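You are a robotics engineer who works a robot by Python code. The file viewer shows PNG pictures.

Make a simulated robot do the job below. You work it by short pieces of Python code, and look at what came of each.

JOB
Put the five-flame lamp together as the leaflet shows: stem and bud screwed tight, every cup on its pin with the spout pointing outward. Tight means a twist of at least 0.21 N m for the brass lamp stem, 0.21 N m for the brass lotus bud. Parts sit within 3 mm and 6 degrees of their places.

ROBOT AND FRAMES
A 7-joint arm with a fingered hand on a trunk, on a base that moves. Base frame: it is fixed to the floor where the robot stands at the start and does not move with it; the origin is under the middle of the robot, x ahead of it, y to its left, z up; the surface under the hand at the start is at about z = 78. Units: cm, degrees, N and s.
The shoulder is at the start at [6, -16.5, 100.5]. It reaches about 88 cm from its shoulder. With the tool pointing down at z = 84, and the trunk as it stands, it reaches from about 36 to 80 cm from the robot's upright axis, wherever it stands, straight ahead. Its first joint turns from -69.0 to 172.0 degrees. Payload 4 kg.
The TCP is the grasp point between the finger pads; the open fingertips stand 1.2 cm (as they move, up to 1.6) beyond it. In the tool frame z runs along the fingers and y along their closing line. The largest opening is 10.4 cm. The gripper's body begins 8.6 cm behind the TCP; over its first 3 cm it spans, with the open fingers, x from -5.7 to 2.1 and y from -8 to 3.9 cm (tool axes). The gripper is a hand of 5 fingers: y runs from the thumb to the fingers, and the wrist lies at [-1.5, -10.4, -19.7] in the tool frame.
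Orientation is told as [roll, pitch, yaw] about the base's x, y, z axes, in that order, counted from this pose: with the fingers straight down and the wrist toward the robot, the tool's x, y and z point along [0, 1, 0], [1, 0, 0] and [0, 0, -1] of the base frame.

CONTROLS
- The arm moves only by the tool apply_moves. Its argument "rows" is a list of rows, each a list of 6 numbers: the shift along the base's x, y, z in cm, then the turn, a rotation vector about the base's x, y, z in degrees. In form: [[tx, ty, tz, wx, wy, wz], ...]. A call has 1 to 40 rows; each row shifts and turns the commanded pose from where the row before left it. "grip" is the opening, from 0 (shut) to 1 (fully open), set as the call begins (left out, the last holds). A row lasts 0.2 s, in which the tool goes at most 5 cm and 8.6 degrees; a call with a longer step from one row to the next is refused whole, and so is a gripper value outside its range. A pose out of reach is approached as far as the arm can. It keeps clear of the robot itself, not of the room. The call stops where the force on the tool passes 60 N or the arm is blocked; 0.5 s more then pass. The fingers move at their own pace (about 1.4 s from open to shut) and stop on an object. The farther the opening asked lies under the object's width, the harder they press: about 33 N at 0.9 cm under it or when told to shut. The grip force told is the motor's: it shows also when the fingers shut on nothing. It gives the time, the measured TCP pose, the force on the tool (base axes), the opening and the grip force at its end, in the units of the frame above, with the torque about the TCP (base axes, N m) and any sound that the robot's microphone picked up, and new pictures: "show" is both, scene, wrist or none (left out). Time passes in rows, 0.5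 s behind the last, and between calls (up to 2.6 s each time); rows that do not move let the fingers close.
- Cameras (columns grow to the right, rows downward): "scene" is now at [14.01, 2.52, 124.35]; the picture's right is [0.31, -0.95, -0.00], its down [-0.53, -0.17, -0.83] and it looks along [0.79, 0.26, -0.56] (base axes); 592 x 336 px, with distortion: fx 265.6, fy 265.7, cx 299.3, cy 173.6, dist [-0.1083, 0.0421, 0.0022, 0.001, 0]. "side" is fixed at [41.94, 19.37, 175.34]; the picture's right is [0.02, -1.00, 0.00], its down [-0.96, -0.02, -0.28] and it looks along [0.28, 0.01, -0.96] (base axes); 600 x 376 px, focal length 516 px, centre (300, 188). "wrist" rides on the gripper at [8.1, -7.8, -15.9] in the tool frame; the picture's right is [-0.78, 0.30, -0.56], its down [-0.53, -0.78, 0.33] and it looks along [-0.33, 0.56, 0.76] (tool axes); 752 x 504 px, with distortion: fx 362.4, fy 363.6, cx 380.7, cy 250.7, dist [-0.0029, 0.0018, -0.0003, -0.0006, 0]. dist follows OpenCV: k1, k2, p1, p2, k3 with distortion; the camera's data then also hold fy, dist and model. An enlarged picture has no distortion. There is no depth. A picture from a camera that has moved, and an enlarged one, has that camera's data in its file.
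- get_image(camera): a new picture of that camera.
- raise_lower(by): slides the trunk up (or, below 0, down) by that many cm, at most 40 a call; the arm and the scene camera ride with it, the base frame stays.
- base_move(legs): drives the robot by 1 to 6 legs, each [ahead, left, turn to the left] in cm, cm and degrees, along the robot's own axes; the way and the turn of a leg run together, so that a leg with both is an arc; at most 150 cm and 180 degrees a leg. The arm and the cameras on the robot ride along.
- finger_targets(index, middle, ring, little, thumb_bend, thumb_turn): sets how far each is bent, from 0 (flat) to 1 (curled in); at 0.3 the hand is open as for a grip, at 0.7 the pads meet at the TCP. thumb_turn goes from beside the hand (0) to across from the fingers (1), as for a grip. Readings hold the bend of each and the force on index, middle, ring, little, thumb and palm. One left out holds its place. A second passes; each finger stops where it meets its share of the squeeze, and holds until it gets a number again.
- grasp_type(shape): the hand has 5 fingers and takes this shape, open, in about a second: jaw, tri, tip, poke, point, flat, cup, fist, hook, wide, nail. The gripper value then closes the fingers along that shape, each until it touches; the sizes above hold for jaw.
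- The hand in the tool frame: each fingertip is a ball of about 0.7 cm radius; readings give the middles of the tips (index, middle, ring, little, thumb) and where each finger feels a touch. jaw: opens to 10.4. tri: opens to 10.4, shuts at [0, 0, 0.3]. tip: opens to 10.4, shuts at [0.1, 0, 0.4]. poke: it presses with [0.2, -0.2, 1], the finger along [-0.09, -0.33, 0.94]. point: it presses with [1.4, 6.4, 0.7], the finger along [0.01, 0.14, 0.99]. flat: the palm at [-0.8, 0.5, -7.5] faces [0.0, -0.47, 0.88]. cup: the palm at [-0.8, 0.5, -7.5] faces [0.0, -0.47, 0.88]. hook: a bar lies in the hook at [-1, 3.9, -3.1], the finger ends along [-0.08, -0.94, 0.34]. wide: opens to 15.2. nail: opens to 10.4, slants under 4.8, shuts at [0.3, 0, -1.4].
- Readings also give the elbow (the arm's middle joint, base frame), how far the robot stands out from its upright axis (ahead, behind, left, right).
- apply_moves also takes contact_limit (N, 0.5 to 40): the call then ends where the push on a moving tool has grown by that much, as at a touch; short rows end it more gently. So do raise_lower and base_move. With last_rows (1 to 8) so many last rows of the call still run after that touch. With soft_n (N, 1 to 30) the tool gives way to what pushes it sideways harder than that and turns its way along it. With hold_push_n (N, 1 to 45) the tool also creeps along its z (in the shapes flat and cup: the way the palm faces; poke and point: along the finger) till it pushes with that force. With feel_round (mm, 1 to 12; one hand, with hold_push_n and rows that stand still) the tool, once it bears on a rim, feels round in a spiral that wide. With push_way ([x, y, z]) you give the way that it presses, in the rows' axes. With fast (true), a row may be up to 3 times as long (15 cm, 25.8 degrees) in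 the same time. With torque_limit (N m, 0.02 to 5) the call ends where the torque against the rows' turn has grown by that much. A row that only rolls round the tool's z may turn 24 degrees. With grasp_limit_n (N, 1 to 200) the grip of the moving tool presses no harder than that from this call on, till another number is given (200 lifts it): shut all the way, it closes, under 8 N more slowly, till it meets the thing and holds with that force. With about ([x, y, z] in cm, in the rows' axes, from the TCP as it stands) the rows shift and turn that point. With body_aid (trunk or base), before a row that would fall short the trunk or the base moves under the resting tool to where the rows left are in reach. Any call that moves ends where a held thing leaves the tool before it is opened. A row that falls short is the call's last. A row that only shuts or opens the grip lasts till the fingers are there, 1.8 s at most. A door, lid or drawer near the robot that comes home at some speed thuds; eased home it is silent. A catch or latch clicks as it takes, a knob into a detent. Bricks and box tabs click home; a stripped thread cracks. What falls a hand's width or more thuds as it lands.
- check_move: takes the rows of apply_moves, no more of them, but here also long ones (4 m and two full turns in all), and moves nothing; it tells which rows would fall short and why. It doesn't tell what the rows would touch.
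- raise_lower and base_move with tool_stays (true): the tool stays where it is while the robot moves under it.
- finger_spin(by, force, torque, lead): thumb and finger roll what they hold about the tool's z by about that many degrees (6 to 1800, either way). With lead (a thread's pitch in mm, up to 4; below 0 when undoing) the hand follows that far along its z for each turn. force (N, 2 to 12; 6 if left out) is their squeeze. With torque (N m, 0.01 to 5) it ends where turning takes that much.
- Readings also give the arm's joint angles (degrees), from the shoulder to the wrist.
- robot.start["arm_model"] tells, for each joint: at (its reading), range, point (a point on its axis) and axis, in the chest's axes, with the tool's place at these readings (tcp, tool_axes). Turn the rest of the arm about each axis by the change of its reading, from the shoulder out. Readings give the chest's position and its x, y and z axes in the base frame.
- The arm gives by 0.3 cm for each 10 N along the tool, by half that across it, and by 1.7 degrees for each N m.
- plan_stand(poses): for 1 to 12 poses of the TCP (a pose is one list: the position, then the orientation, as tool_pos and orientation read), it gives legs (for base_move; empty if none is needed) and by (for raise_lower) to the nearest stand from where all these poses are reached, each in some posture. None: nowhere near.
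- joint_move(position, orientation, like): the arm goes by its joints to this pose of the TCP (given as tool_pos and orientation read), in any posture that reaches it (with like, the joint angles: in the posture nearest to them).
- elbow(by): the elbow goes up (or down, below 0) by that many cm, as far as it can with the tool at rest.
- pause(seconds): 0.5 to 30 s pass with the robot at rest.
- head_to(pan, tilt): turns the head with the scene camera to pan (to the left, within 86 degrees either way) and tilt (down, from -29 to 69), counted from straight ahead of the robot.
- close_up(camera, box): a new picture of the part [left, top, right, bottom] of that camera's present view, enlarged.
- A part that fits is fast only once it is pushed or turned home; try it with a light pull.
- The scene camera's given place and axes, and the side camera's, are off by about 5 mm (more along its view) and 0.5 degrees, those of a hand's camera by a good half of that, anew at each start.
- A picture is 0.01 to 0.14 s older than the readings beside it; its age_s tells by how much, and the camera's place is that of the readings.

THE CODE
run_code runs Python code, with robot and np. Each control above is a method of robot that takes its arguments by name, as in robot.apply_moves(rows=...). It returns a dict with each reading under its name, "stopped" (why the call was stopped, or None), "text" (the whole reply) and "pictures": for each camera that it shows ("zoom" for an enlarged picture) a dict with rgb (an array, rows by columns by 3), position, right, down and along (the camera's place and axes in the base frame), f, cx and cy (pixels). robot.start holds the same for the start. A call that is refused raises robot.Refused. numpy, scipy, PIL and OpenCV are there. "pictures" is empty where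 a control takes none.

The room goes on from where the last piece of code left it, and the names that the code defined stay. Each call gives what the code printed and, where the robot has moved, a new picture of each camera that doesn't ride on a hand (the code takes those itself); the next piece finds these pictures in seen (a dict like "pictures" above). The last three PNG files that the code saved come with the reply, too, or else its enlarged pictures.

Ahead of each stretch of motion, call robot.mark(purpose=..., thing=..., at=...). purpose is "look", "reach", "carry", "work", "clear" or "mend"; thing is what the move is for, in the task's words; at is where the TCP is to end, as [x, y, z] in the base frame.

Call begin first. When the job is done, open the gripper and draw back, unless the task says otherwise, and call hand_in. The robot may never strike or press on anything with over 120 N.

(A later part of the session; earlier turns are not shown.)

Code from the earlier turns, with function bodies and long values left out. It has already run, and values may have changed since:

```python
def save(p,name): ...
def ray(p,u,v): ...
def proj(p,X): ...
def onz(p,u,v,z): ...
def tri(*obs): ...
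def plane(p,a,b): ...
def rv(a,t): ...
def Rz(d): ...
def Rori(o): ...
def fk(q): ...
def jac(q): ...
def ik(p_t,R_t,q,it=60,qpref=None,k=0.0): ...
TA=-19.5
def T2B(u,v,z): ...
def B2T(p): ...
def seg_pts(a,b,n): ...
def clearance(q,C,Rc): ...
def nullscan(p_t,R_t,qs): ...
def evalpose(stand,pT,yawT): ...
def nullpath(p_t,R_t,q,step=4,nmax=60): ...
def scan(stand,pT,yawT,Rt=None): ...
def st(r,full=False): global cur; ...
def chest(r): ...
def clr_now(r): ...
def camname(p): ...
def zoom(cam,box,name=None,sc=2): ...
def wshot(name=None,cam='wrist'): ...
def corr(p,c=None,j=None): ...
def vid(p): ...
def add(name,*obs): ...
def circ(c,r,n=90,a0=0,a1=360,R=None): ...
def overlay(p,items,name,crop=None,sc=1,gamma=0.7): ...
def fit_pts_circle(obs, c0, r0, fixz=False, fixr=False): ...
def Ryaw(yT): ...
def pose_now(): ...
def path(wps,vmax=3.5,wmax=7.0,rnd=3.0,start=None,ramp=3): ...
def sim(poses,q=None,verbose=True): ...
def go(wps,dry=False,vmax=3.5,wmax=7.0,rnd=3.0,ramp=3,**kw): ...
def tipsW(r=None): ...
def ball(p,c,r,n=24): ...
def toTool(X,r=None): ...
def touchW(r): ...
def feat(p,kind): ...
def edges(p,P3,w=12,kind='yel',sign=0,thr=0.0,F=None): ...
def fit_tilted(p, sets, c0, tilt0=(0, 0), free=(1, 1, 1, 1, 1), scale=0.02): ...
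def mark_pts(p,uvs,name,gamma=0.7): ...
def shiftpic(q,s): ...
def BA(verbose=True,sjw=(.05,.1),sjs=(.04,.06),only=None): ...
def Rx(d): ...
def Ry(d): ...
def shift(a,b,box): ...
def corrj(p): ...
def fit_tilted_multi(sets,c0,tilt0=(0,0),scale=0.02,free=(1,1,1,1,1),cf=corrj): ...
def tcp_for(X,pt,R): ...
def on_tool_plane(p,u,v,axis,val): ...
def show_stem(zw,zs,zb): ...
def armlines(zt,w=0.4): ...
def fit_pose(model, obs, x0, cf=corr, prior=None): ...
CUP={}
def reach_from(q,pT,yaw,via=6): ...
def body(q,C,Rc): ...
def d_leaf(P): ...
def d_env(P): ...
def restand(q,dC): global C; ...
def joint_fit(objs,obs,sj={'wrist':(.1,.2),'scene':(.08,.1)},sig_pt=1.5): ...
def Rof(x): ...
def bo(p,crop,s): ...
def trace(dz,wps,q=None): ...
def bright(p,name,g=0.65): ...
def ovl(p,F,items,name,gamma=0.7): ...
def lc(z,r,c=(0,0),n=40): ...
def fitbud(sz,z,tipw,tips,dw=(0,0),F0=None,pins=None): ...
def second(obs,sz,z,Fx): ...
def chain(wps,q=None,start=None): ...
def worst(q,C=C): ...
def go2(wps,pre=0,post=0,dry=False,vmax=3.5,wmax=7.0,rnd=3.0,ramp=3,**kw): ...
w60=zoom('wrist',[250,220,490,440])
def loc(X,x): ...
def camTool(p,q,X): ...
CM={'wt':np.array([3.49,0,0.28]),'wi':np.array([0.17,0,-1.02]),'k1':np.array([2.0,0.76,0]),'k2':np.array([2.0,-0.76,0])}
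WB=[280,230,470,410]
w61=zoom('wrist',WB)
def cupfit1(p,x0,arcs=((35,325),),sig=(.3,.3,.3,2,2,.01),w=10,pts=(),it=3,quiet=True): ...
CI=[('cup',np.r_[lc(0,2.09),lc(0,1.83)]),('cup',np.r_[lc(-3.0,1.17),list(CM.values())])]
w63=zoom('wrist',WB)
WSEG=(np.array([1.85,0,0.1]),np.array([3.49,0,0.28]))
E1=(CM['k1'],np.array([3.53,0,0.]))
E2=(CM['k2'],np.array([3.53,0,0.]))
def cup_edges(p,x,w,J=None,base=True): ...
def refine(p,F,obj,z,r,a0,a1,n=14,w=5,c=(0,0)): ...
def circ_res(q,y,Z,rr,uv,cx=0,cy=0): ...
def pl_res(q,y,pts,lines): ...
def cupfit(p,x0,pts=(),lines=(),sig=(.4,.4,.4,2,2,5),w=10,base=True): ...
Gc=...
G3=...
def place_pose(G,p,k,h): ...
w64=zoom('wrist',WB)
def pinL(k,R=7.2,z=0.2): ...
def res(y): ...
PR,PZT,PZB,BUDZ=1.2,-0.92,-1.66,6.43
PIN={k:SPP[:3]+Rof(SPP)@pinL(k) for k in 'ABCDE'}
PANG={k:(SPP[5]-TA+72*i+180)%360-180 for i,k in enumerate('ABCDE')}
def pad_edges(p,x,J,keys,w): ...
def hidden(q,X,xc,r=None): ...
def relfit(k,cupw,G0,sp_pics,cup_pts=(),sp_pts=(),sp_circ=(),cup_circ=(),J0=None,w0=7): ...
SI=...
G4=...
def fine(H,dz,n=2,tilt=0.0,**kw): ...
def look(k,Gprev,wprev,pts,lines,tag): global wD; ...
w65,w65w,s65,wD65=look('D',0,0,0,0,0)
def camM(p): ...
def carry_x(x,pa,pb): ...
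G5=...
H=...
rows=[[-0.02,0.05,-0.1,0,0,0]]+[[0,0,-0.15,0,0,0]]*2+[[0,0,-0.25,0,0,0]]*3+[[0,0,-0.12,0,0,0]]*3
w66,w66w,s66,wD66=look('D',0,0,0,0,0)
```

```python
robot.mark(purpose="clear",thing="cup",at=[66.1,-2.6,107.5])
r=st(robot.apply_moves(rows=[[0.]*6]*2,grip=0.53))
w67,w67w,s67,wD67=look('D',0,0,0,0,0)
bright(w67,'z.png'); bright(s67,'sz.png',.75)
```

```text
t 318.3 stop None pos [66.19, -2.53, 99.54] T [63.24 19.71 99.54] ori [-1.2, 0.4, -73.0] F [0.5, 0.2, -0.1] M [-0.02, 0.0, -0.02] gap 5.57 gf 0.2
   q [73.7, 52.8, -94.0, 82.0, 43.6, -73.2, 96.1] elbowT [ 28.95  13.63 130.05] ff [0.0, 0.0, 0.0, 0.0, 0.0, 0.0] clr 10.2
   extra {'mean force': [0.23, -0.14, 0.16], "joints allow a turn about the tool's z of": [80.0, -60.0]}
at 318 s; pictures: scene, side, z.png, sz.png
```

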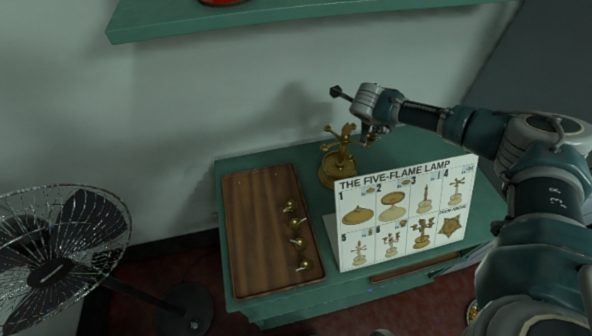

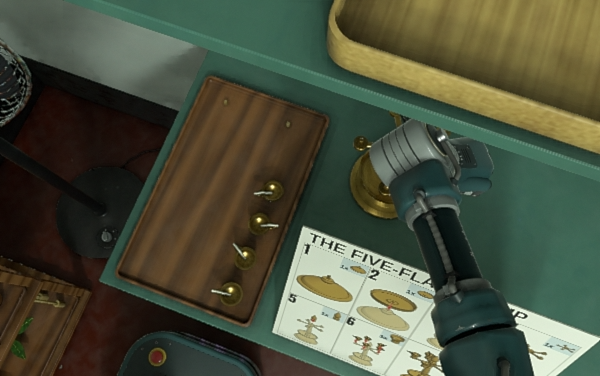

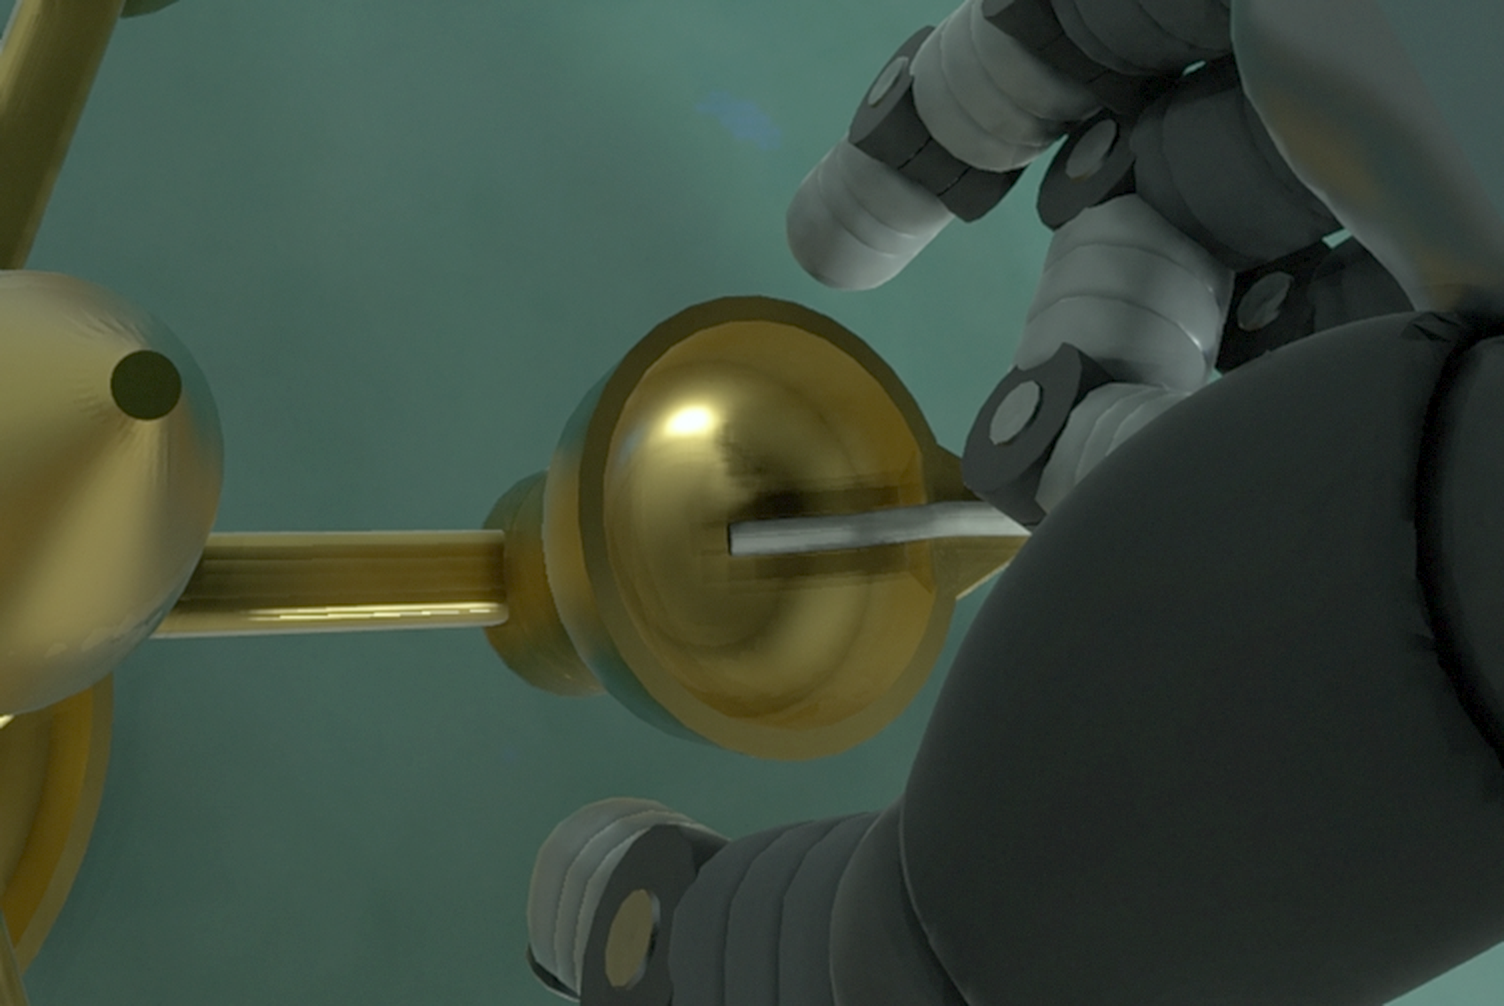

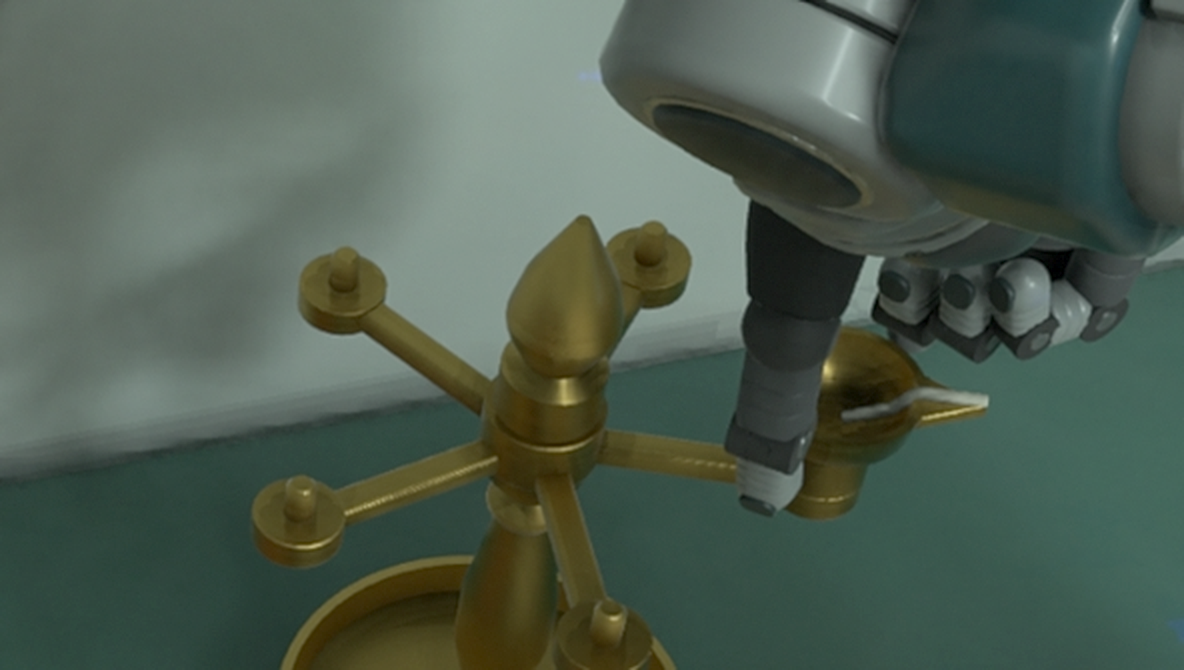

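```python
SSP=lambda s_,keys='ABCDE',d=(0,0): [(s_,pinL(k),SPX[k][0]+d[0],SPX[k][1]+d[1]) for k in keys]+[(s_,[0,0,BUDZ],583+d[0],220+d[1])]
SPX={'A':(346,254),'B':(300,484),'C':(610,608),'D':(827,437),'E':(655,229)}
G7=cupfit(w67,carry_x(G5['cup'],w65,w67),pts=[(CM['wi'],731,539),(CM['k1'],938,446),(CM['k2'],957,599)],lines=[(WSEG,960,518),(E2,1000,566)],w=8)
H=relfit('D',w67,G7,[(w67w,'ABCE'),(wD67,'D'),(w67,'D'),(s67,'ABCDE')],cup_pts=[(s67,CM['wt'],989,401),(s67,CM['wi'],842,415)],
  sp_pts=[(w67,[0,0,BUDZ],146,385),(w67w,pinL('A'),86,257),(w67w,pinL('E'),665,194)]+SSP(s67,'ABCE'),w0=7)
MOUNT=np.array([8.1,-7.8,-15.9])
def inTool(p,X):
    """point X (as fitted in picture p) in the tool frame, by the camera's mount rather than by the noisy reading"""
    return (np.array(X)-np.array(p['position']))@Rori(p['_to'])+MOUNT
print(inTool(w61,Gc['cup'][:3]),inTool(w63,G3['cup'][:3]),inTool(w64,G4['cup'][:3]),inTool(w65,G5['cup'][:3]))
p0,R0_=pose_now(); pc=CUP['c3'][0]
wps=[(p0+[0,0,8],None),(T2B(61,40,108),Ryaw(-35)),(T2B(51,48.5,100),Ryaw(-20)),(np.r_[pc[:2],90],Ryaw(-20)),(np.r_[pc[:2],85],Ryaw(-20))]
go2(wps,dry=True,rnd=3)
```

```text
cup [  66.17   -2.33   99.98    0.46   -0.32 -134.62] n 68 inl 66 base 10 | tool rim [ 0.03 -0.2  -0.44] bottom [ 0.11 -0.2   2.56] o -61.6 ptres [ 0.2 -0.4  0.3 -2.9  0.9  0.4 -0.8  1.3]
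res [(68, 0.7), (8, 0.5), (2, 4.4), (2, 2.7), (2, 0.8), (2, 1.9), (2, 1.0), (2, 0.7), (2, 1.8), (2, 0.4), (2, 1.4), (2, 1.5), (57, 0.5), (8, 0.3), (10, 0.3), (104, 0.3), (24, 0.2)]
sp [71.22  2.66 97.65  0.04  0.08  9.32] cup [  66.16   -2.41   99.79    0.46   -0.42 -134.77]
bottom - pin top [ 0.03  0.07 -1.06] +- [0.01 0.02 0.03] tilt [ 0.42 -0.5 ] yaw err -0.1
[ 0.09 -0.16 -0.1 ] [ 0.03 -0.22 -0.15] [ 0.09 -0.15 -0.17] [ 0.1  -0.19 -0.16]
19 rows; every row is in reach
sim ok True clr [10.6 11.2 10.5  9.   8.9  8.9  8.8  8.7  9.   9.4  7.3  6.   5.7  5.6  4.9  4.4  4.5  5.   5.3] q [  58.   36. -108.  101.   15.  -73.  114.] elbow [ 31.84  21.15 120.56]
[[63.2, 19.7, 100.7], [63.2, 19.7, 103.0], [63.2, 20.1, 106.1], [63.0, 22.2, 107.5], [62.6, 25.6, 107.7], [62.2, 29.1, 107.8], [61.8, 32.5, 107.8], [61.4, 36.0, 107.9], [60.7, 39.2, 107.7], [59.1, 41.6, 106.5], [56.8, 43.6, 104.6], [54.5, 45.5, 102.8], [52.3, 47.3, 101.0], [50.8, 47.9, 98.4], [50.1, 47.3, 95.2], [49.5, 46.5, 91.9], [49.2, 46.1, 88.5], [49.2, 46.0, 86.2], [49.2, 46.0, 85.0]]
at 318 s; pictures: scene, side
```

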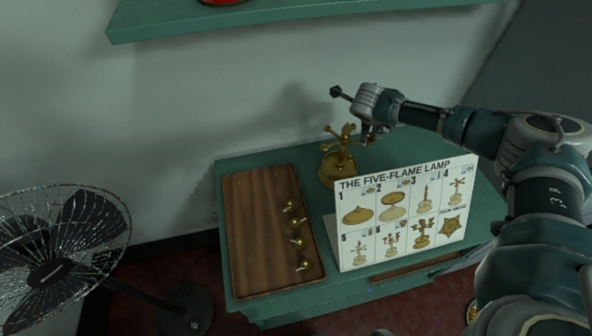

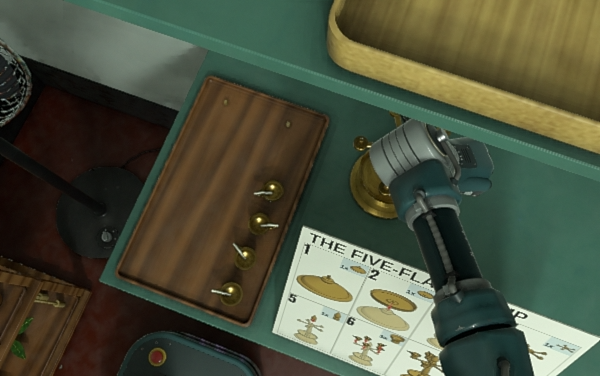

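```python
robot.mark(purpose="reach",thing="cup",at=[float(pc[0]),float(pc[1]),81.65])
wps=[(p0+[0,0,8],None),(T2B(61,40,108),Ryaw(-35)),(T2B(51,48.5,100),Ryaw(-16)),(np.r_[pc[:2],90],Ryaw(-16)),(np.r_[pc[:2],85],Ryaw(-16))]
r=go2(wps,rnd=3)
w70=zoom('wrist',[250,220,490,440]); bright(w70,'z.png')
```

```text
19 rows; every row is in reach
sim ok True clr [10.6 11.2 10.5  9.   8.9  8.9  8.8  8.7  9.   9.4  7.3  6.   5.7  5.7  4.8  4.3  4.4  5.   5.1] q [  58.   37. -108.  102.   14.  -71.  111.] elbow [ 31.52  20.59 120.74]
t 322.6 stop None pos [61.72, 26.95, 85.12] T [49.18 46.01 85.12] ori [-0.2, 0.1, -35.6] F [0.2, 0.3, 0.3] M [-0.03, 0.0, -0.01] gap 5.58 gf 0.0
   q [58.3, 36.8, -107.9, 102.0, 14.2, -71.4, 110.7] elbowT [ 31.57  21.   120.87] ff [0.0, 0.0, 0.0, 0.0, 0.1, 0.0] clr 5.3
   extra {"joints allow a turn about the tool's z of": [110.0, -360.0]}
at 323 s; pictures: scene, side, z.png
```

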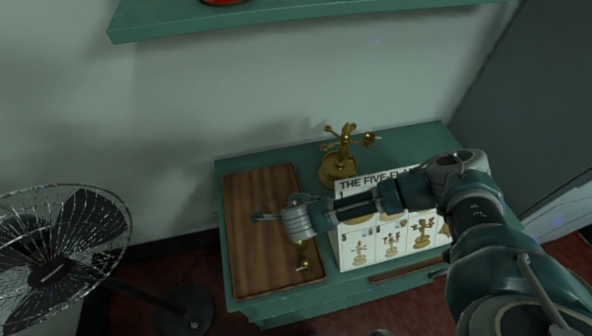

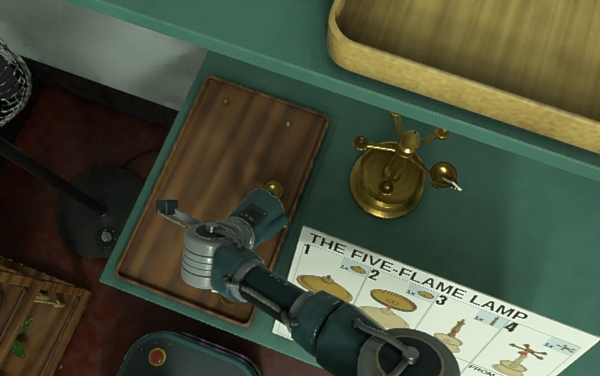

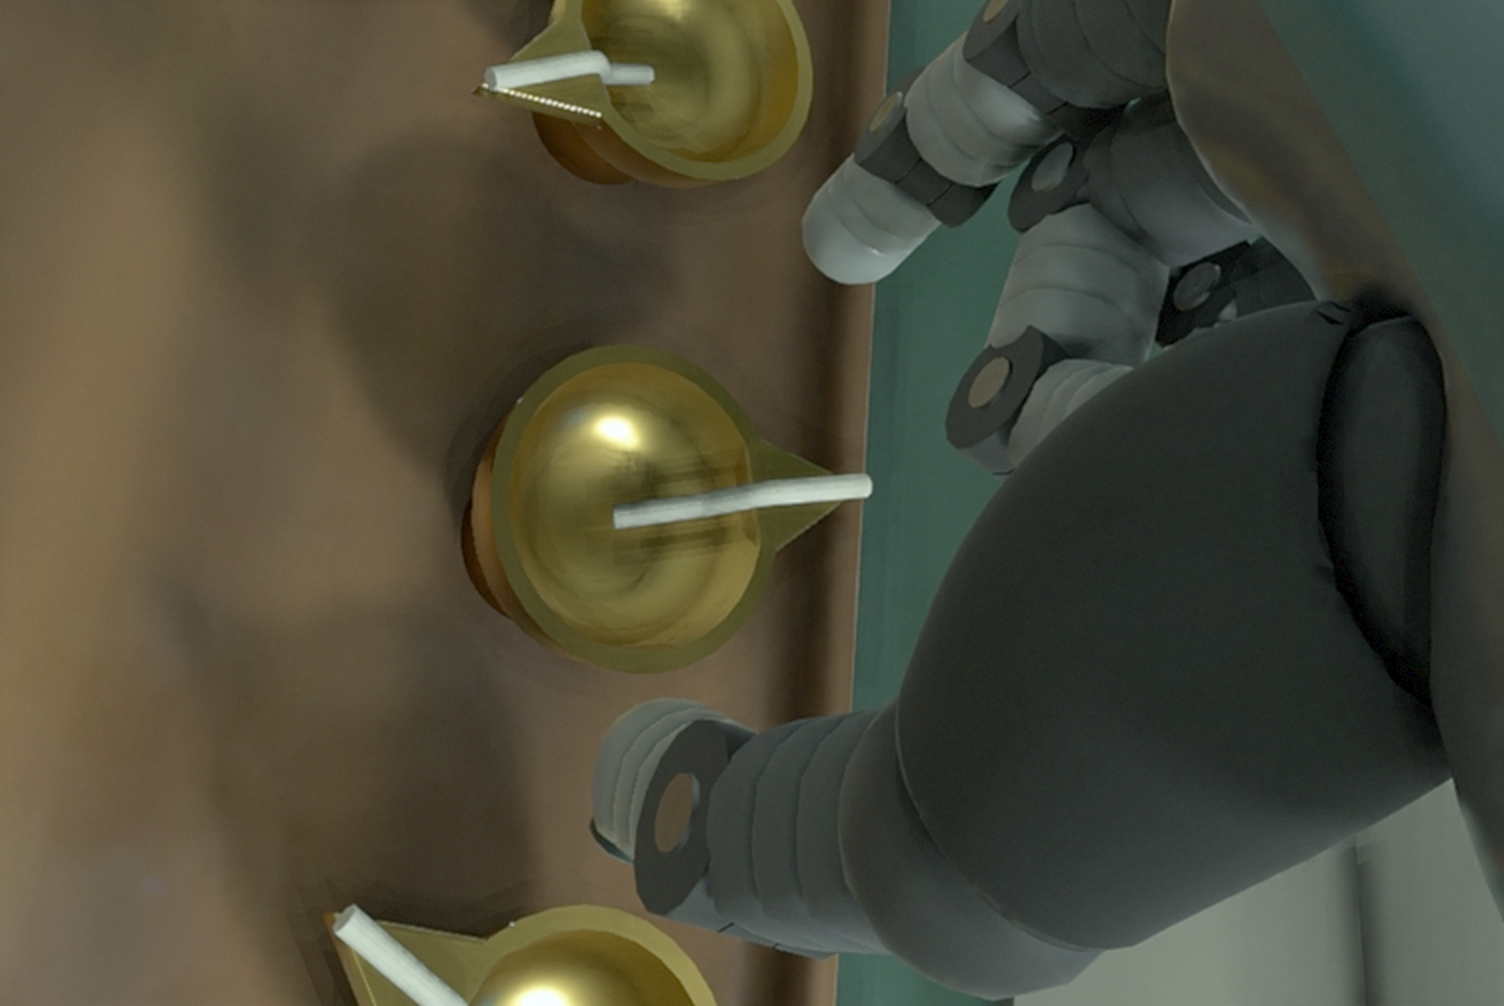

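```python
def cup0(p,c,uv_wi):
    """start pose for a cup on the tray, shifted so that the wick's inner end lies at the marked pixel"""
    x=np.r_[CUP[c][0],0,0,CUP[c][1]+TA]; X=x[:3]+Rof(x)@CM['wi']; x[:3]+=onz(corr(p),*uv_wi,X[2])-X; return x
G60=cupfit(w60,cup0(w60,'c5',(608,519)),pts=[(CM['wi'],608,519),(CM['wt'],866,490),(CM['k1'],757,441),(CM['k2'],772,556)],sig=(.4,.4,.2,.4,.4,3),w=8); print(inTool(w60,G60['cup'][:3]))
G70=cupfit(w70,cup0(w70,'c3',(615,518)),pts=[(CM['wi'],615,518),(CM['wt'],870,486),(CM['k1'],762,438),(CM['k2'],777,552)],sig=(.4,.4,.2,.4,.4,3),w=8); ct=inTool(w70,G70['cup'][:3]); print(ct)
TGT=np.array([0.06,-0.16,-0.1])
def descend(ct):
    p0,R0_=pose_now(); d=R0_@(ct-TGT); print('d',d); assert np.linalg.norm(d[:2])<0.7 and 2.8<-d[2]<3.9
    return go2([(p0+d*[1,1,0.5],None),(p0+d,None)],vmax=1.2,rnd=0.6,ramp=2,contact_limit=4)
r=descend(ct)
w71=zoom('wrist',WB); bright(w71,'z.png')
```

```text
cup [  74.57   22.42   81.69   -0.01   -0.08 -129.6 ] n 67 inl 64 base 11 | tool rim [ 0.27 -0.02  3.24] bottom [ 0.29 -0.03  6.24] o -60.2 ptres [ 0.3 -1.1  0.4 -0.1  0.9  0.1  0.3 -0.2]
[ 0.25 -0.01  3.29]
cup [ 61.75  27.    81.68   0.08  -0.03 -94.94] n 68 inl 67 base 11 | tool rim [0.07 0.   3.44] bottom [0.09 0.01 6.44] o -59.3 ptres [-0.1 -1.4  0.3 -0.2  0.5  0.3  0.5  0.1]
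[0.13 0.08 3.39]
d [ 0.22 -0.09 -3.49]
4 rows; every row is in reach
sim ok True clr [5.2 5.4 5.6 5.6] q [  56.   34. -109.   95.   12.  -67.  112.] elbow [ 31.31  21.91 119.08]
t 324.4 stop None pos [61.99, 26.75, 81.62] T [49.51 45.91 81.62] ori [-0.2, 0.1, -35.7] F [0.2, 0.6, 0.1] M [0.02, 0.0, 0.02] gap 5.58 gf 0.1
   q [55.4, 34.4, -108.7, 95.4, 11.9, -67.5, 112.2] elbowT [ 31.66  22.25 119.11] ff [0.0, 0.0, 0.0, 0.1, 0.1, 0.1] clr 5.7
   extra {"joints allow a turn about the tool's z of": [150.0, -360.0]}
at 324 s; pictures: scene, side, z.png
```

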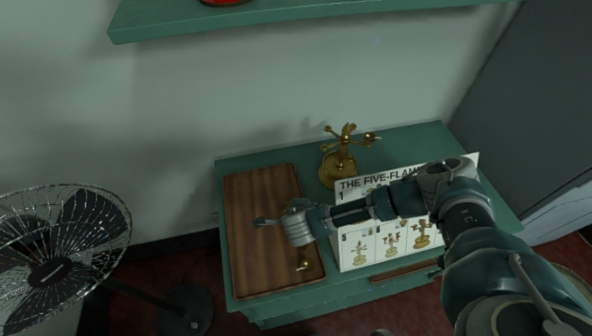

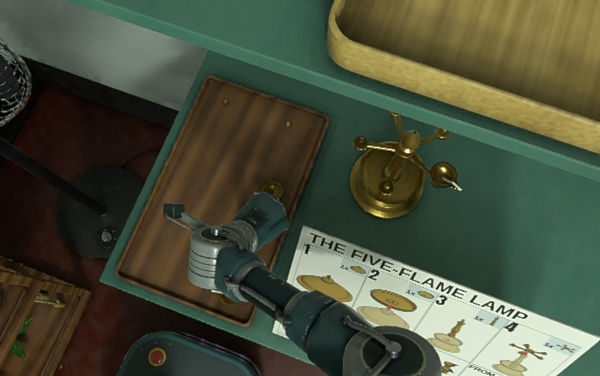

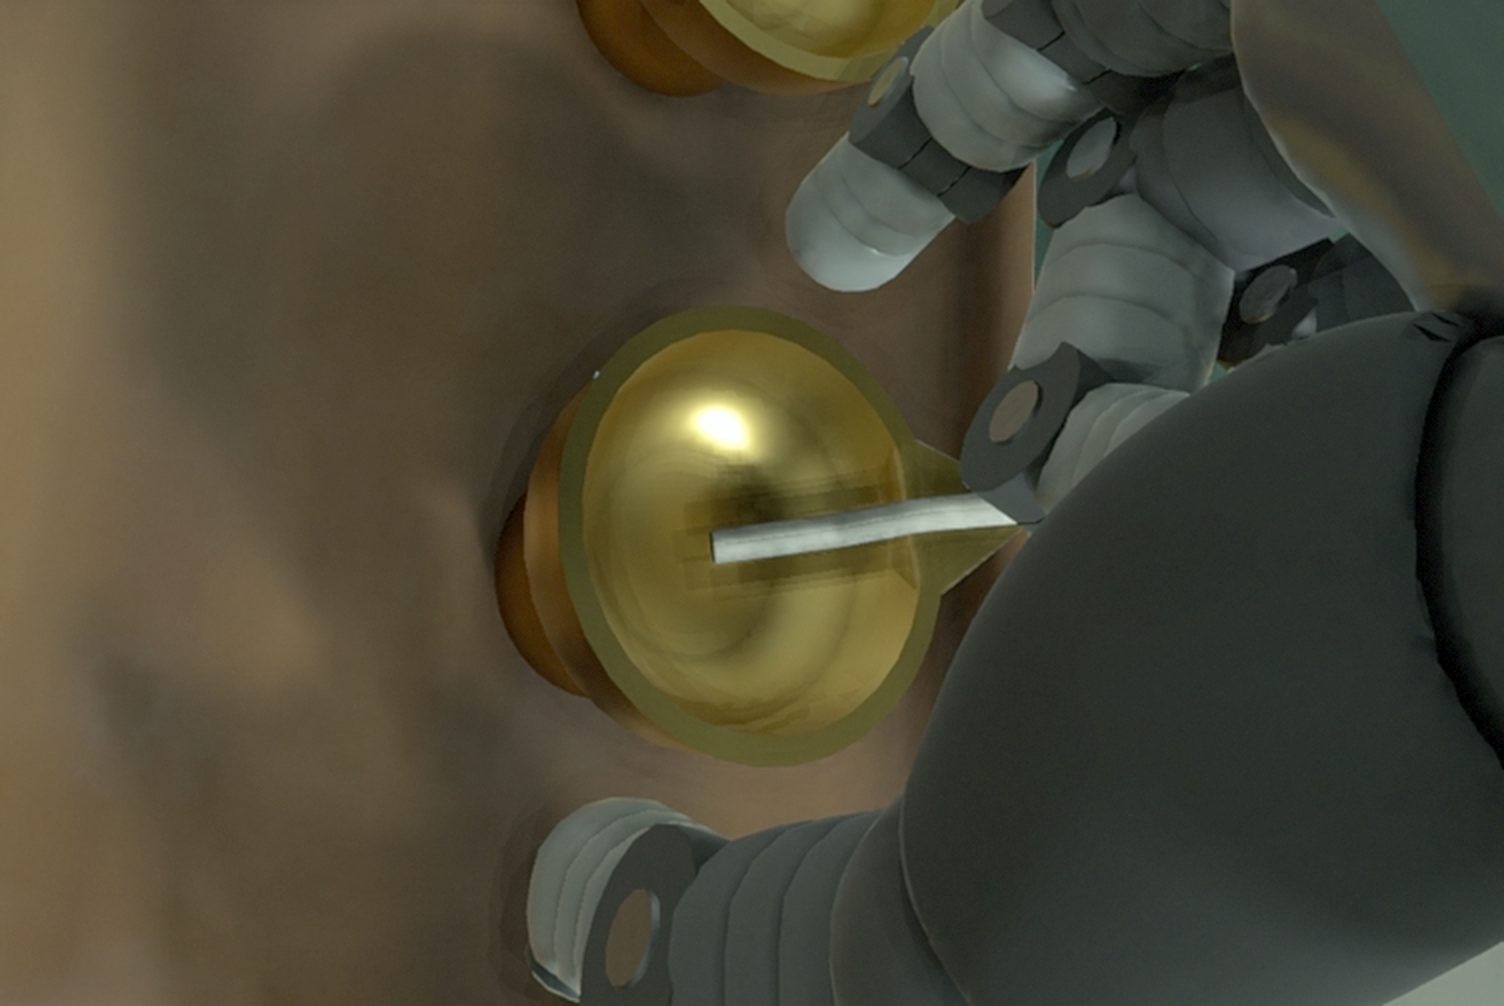

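```python
G71=cupfit(w71,cup0(w71,'c3',(714,547)),pts=[(CM['wi'],714,547),(CM['k1'],917,440),(CM['k2'],941,597)],lines=[(WSEG,960,510)],sig=(.4,.4,.2,.4,.4,3),w=8); ct=inTool(w71,G71['cup'][:3]); print(ct)
assert np.abs(ct-TGT).max()<0.2
r=st(robot.apply_moves(rows=[[0.]*6]*4,grip=0.0,grasp_limit_n=6.5))
print(r['fingertips'])
w72=zoom('wrist',WB); bright(w72,'z.png')
```

```text
cup [ 61.78  27.12  81.74   0.04  -0.04 -94.71] n 70 inl 70 base 13 | tool rim [ 0.18 -0.39 -0.12] bottom [ 0.19 -0.38  2.88] o -59.0 ptres [ 0.8 -1.   0.6 -1.1  1.5 -0.5  1.4]
[ 0.1  -0.26 -0.1 ]
t 326.6 stop None pos [61.98, 26.77, 81.6] T [49.49 45.92 81.6 ] ori [-0.2, 0.1, -35.7] F [0.0, 1.1, 0.3] M [0.01, -0.02, -0.03] gap 2.83 gf 7.1
   q [55.4, 34.4, -108.7, 95.4, 11.8, -67.5, 112.2] elbowT [ 31.66  22.25 119.11] ff [6.9, 0.0, 0.1, 0.0, 6.9, 0.0] clr 5.7
   extra {'mean force': [0.16, -0.02, 0.09], 'touch': [[-0.13, 1.57, 0.43], None, None, None, [0.15, -2.21, 0.24]], "joints allow a turn about the tool's z of": [150.0, -360.0]}
[[-0.02, 2.07, 0.51], [-0.76, -0.38, -5.68], [-2.52, -0.65, -6.47], [-3.7, -0.67, -6.92], [0.02, -2.69, 0.28]]
at 327 s; pictures: scene, side, z.png
```

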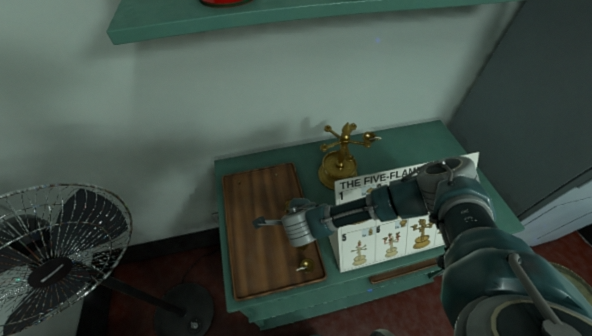

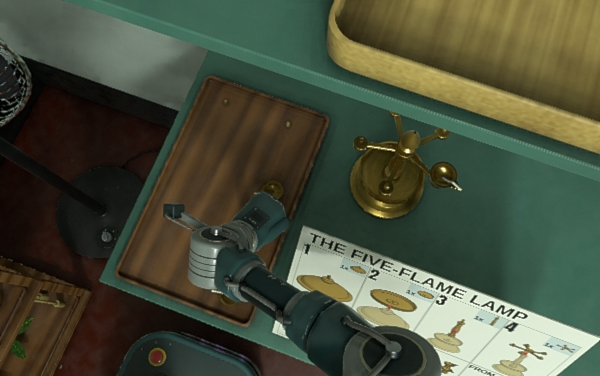

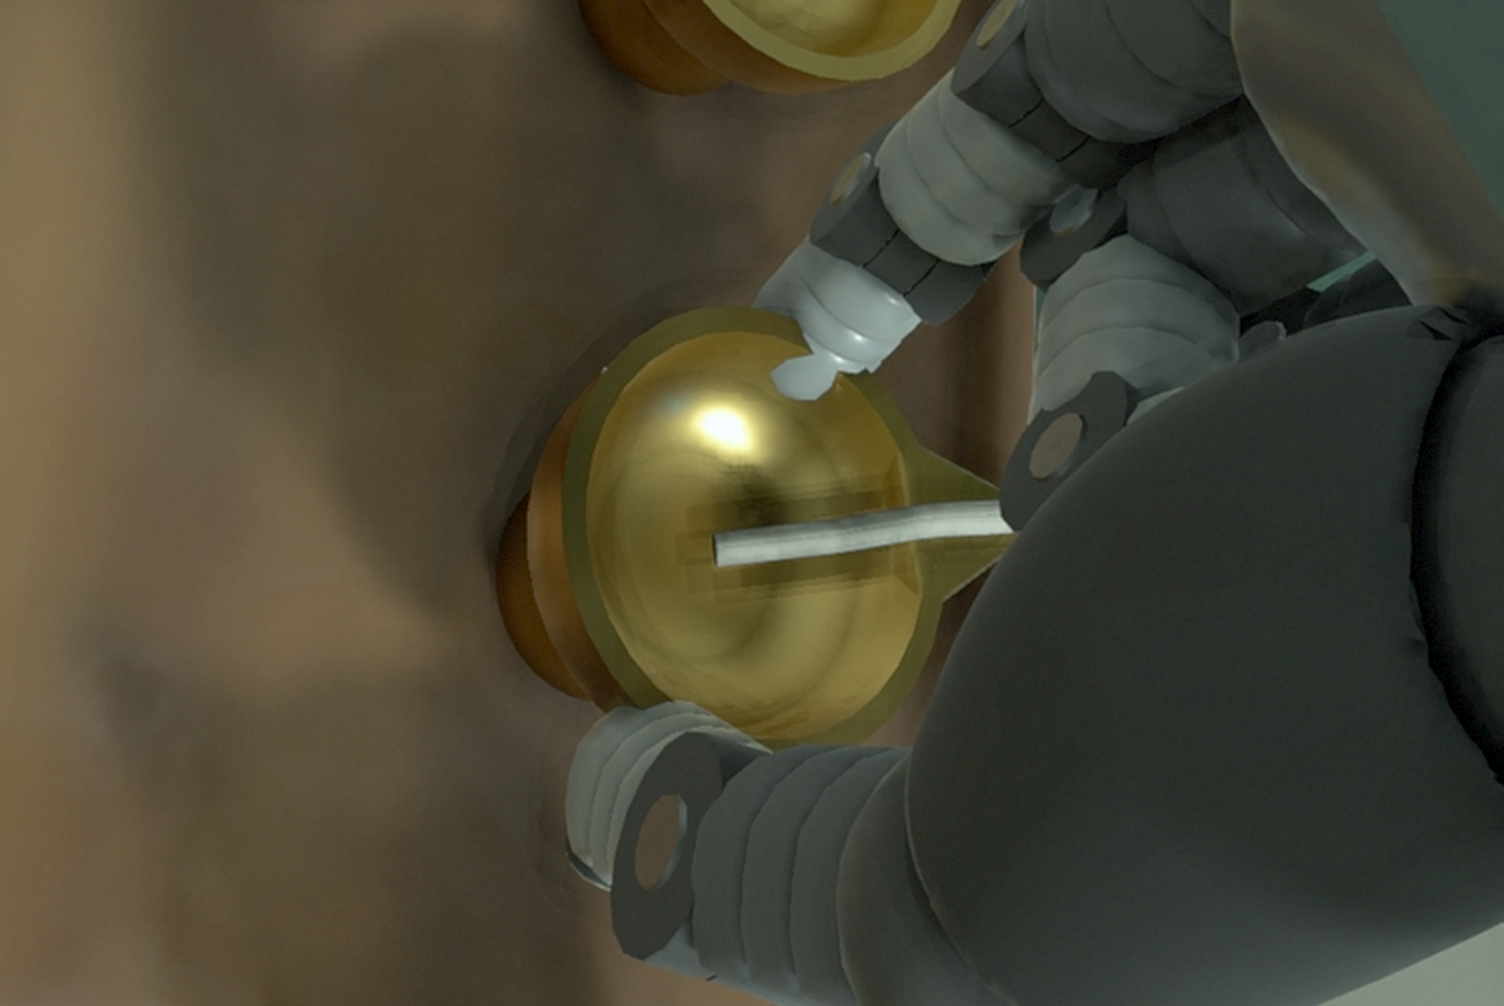

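```python
G72=cupfit(w72,carry_x(G71['cup'],w71,w72),pts=[(CM['wi'],717,550),(CM['k1'],920,446),(CM['k2'],943,603)],lines=[(WSEG,960,517),(E1,995,486)],sig=(.4,.4,.2,.6,.6,3),w=7)
def place_pose(G,p,k,h):
    x=G['cup']; bot=inTool(p,x[:3]+Rof(x)@[0,0,-3.0]); o=(x[5]-p['_to'][2]+180)%360-180
    yw=(PANG[k]-o+180)%360-180; R=Ryaw(yw); return np.r_[PIN[k][:2],97.84+h]-R@bot,R,yw
pt,Rt_,yw=place_pose(G72,w72,'E',0.8); print(pt,yw)
p0,R0_=pose_now()
def lift_carry(wps,dry=False,vmax=3.2,**kw):
    p0,R0_=pose_now(); pre=[[0,0,0.4,0,0,0],[0,0,0.7,0,0,0]]
    rows,poses=path(wps,vmax,7.0,3.0,start=(p0+[0,0,1.1],R0_),ramp=4); rows=pre+rows
    c=robot.check_move(rows=rows); print(len(rows),'rows;',c['text'].split('\n')[0]); sim(poses)
    if dry: print(np.round([B2T(p) for p,R in poses],1).tolist()); return
    assert 'every row is in reach' in c['text']
    return st(robot.apply_moves(rows=rows,**kw))
wps=[(p0+[0,0,7],None),(T2B(53,48,99),None),(T2B(63,41,109),Ryaw(-5)),(np.r_[pt[:2],109],Rt_),(pt,Rt_)]
lift_carry(wps,dry=True)
```

```text
cup [ 61.76  27.12  81.76   0.52   0.1  -95.9 ] n 69 inl 69 base 13 | tool rim [ 0.16 -0.38 -0.16] bottom [ 0.19 -0.4   2.84] o -60.2 ptres [ 0.5 -1.3  1.1 -1.   1.5 -0.3  1.3 -0.3]
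[ 74.74  -3.84 101.51] 16.946193984942738
25 rows; every row is in reach
sim ok True clr [5.4 5.2 4.9 4.6 4.9 5.4 6.4 6.9 8.  9.8 9.9 8.4 7.8 7.9 8.  8.1 8.  8.  7.9 7.5 7.5 7.5 7.5] q [ 75.  48. -90.  53. 100. -39. -18.] elbow [ 31.26  15.86 129.7 ]
[[49.5, 45.9, 83.5], [49.5, 45.9, 85.0], [49.6, 46.0, 87.3], [50.1, 46.3, 90.3], [51.0, 46.8, 93.2], [52.0, 47.4, 96.1], [53.2, 47.5, 98.7], [54.9, 46.7, 100.9], [56.9, 45.3, 102.9], [58.8, 43.9, 104.8], [60.8, 42.5, 106.8], [62.6, 40.9, 108.3], [64.1, 38.5, 109.0], [65.4, 35.7, 109.0], [66.6, 32.9, 109.0], [67.9, 30.0, 109.0], [69.1, 27.2, 109.0], [70.4, 24.4, 109.0], [71.3, 22.2, 108.3], [71.7, 21.3, 106.1], [71.7, 21.3, 103.8], [71.7, 21.3, 102.3], [71.7, 21.3, 101.5]]
at 327 s; pictures: scene, side
```

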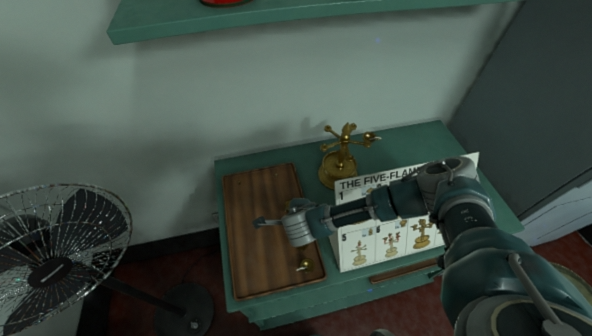

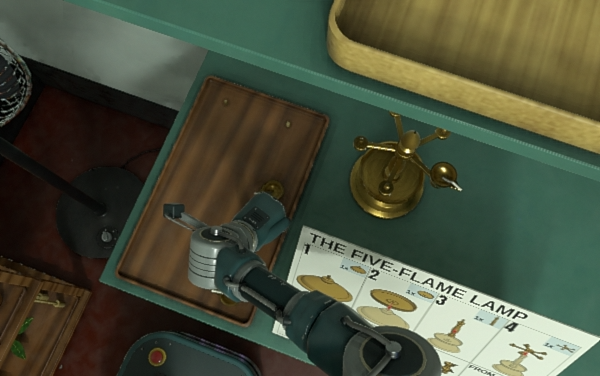

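```python
robot.mark(purpose="carry",thing="cup",at=[float(pt[0]),float(pt[1]),99.6])
r=lift_carry(wps); print(r['fingertips'])
WW=[130,150,470,500]
w73,w73w,s73,wD73=look('E',0,0,0,0,0)
bright(w73,'z.png'); bright(s73,'sz.png',.75); bright(w73w,'z2.png')
```

```text
25 rows; every row is in reach
sim ok True clr [5.4 5.2 4.9 4.6 4.9 5.4 6.4 6.9 8.  9.8 9.9 8.4 7.8 7.9 8.  8.1 8.  8.  7.9 7.5 7.5 7.5 7.5] q [ 75.  48. -90.  53. 100. -39. -18.] elbow [ 31.26  15.86 129.7 ]
t 332.6 stop None pos [74.66, -3.77, 101.39] T [ 71.64  21.37 101.39] ori [0.0, -0.5, -2.7] F [0.5, 0.8, 0.3] M [-0.03, -0.02, -0.01] gap 2.82 gf 6.6
   q [73.9, 48.7, -89.0, 55.5, 96.8, -38.0, -15.3] elbowT [ 30.61  15.47 129.83] ff [6.8, 0.0, 0.0, 0.0, 6.9, 0.1] clr 7.7
   extra {'touch': [[-0.13, 1.5, 0.41], None, None, None, [0.15, -2.16, 0.28]], "joints allow a turn about the tool's z of": [110.0, -30.0]}
[[-0.02, 2.07, 0.51], [-0.83, -0.35, -5.84], [-2.51, -0.51, -6.5], [-3.73, -0.64, -7.06], [0.02, -2.69, 0.28]]
at 333 s; pictures: scene, side, z.png, sz.png, z2.png
```

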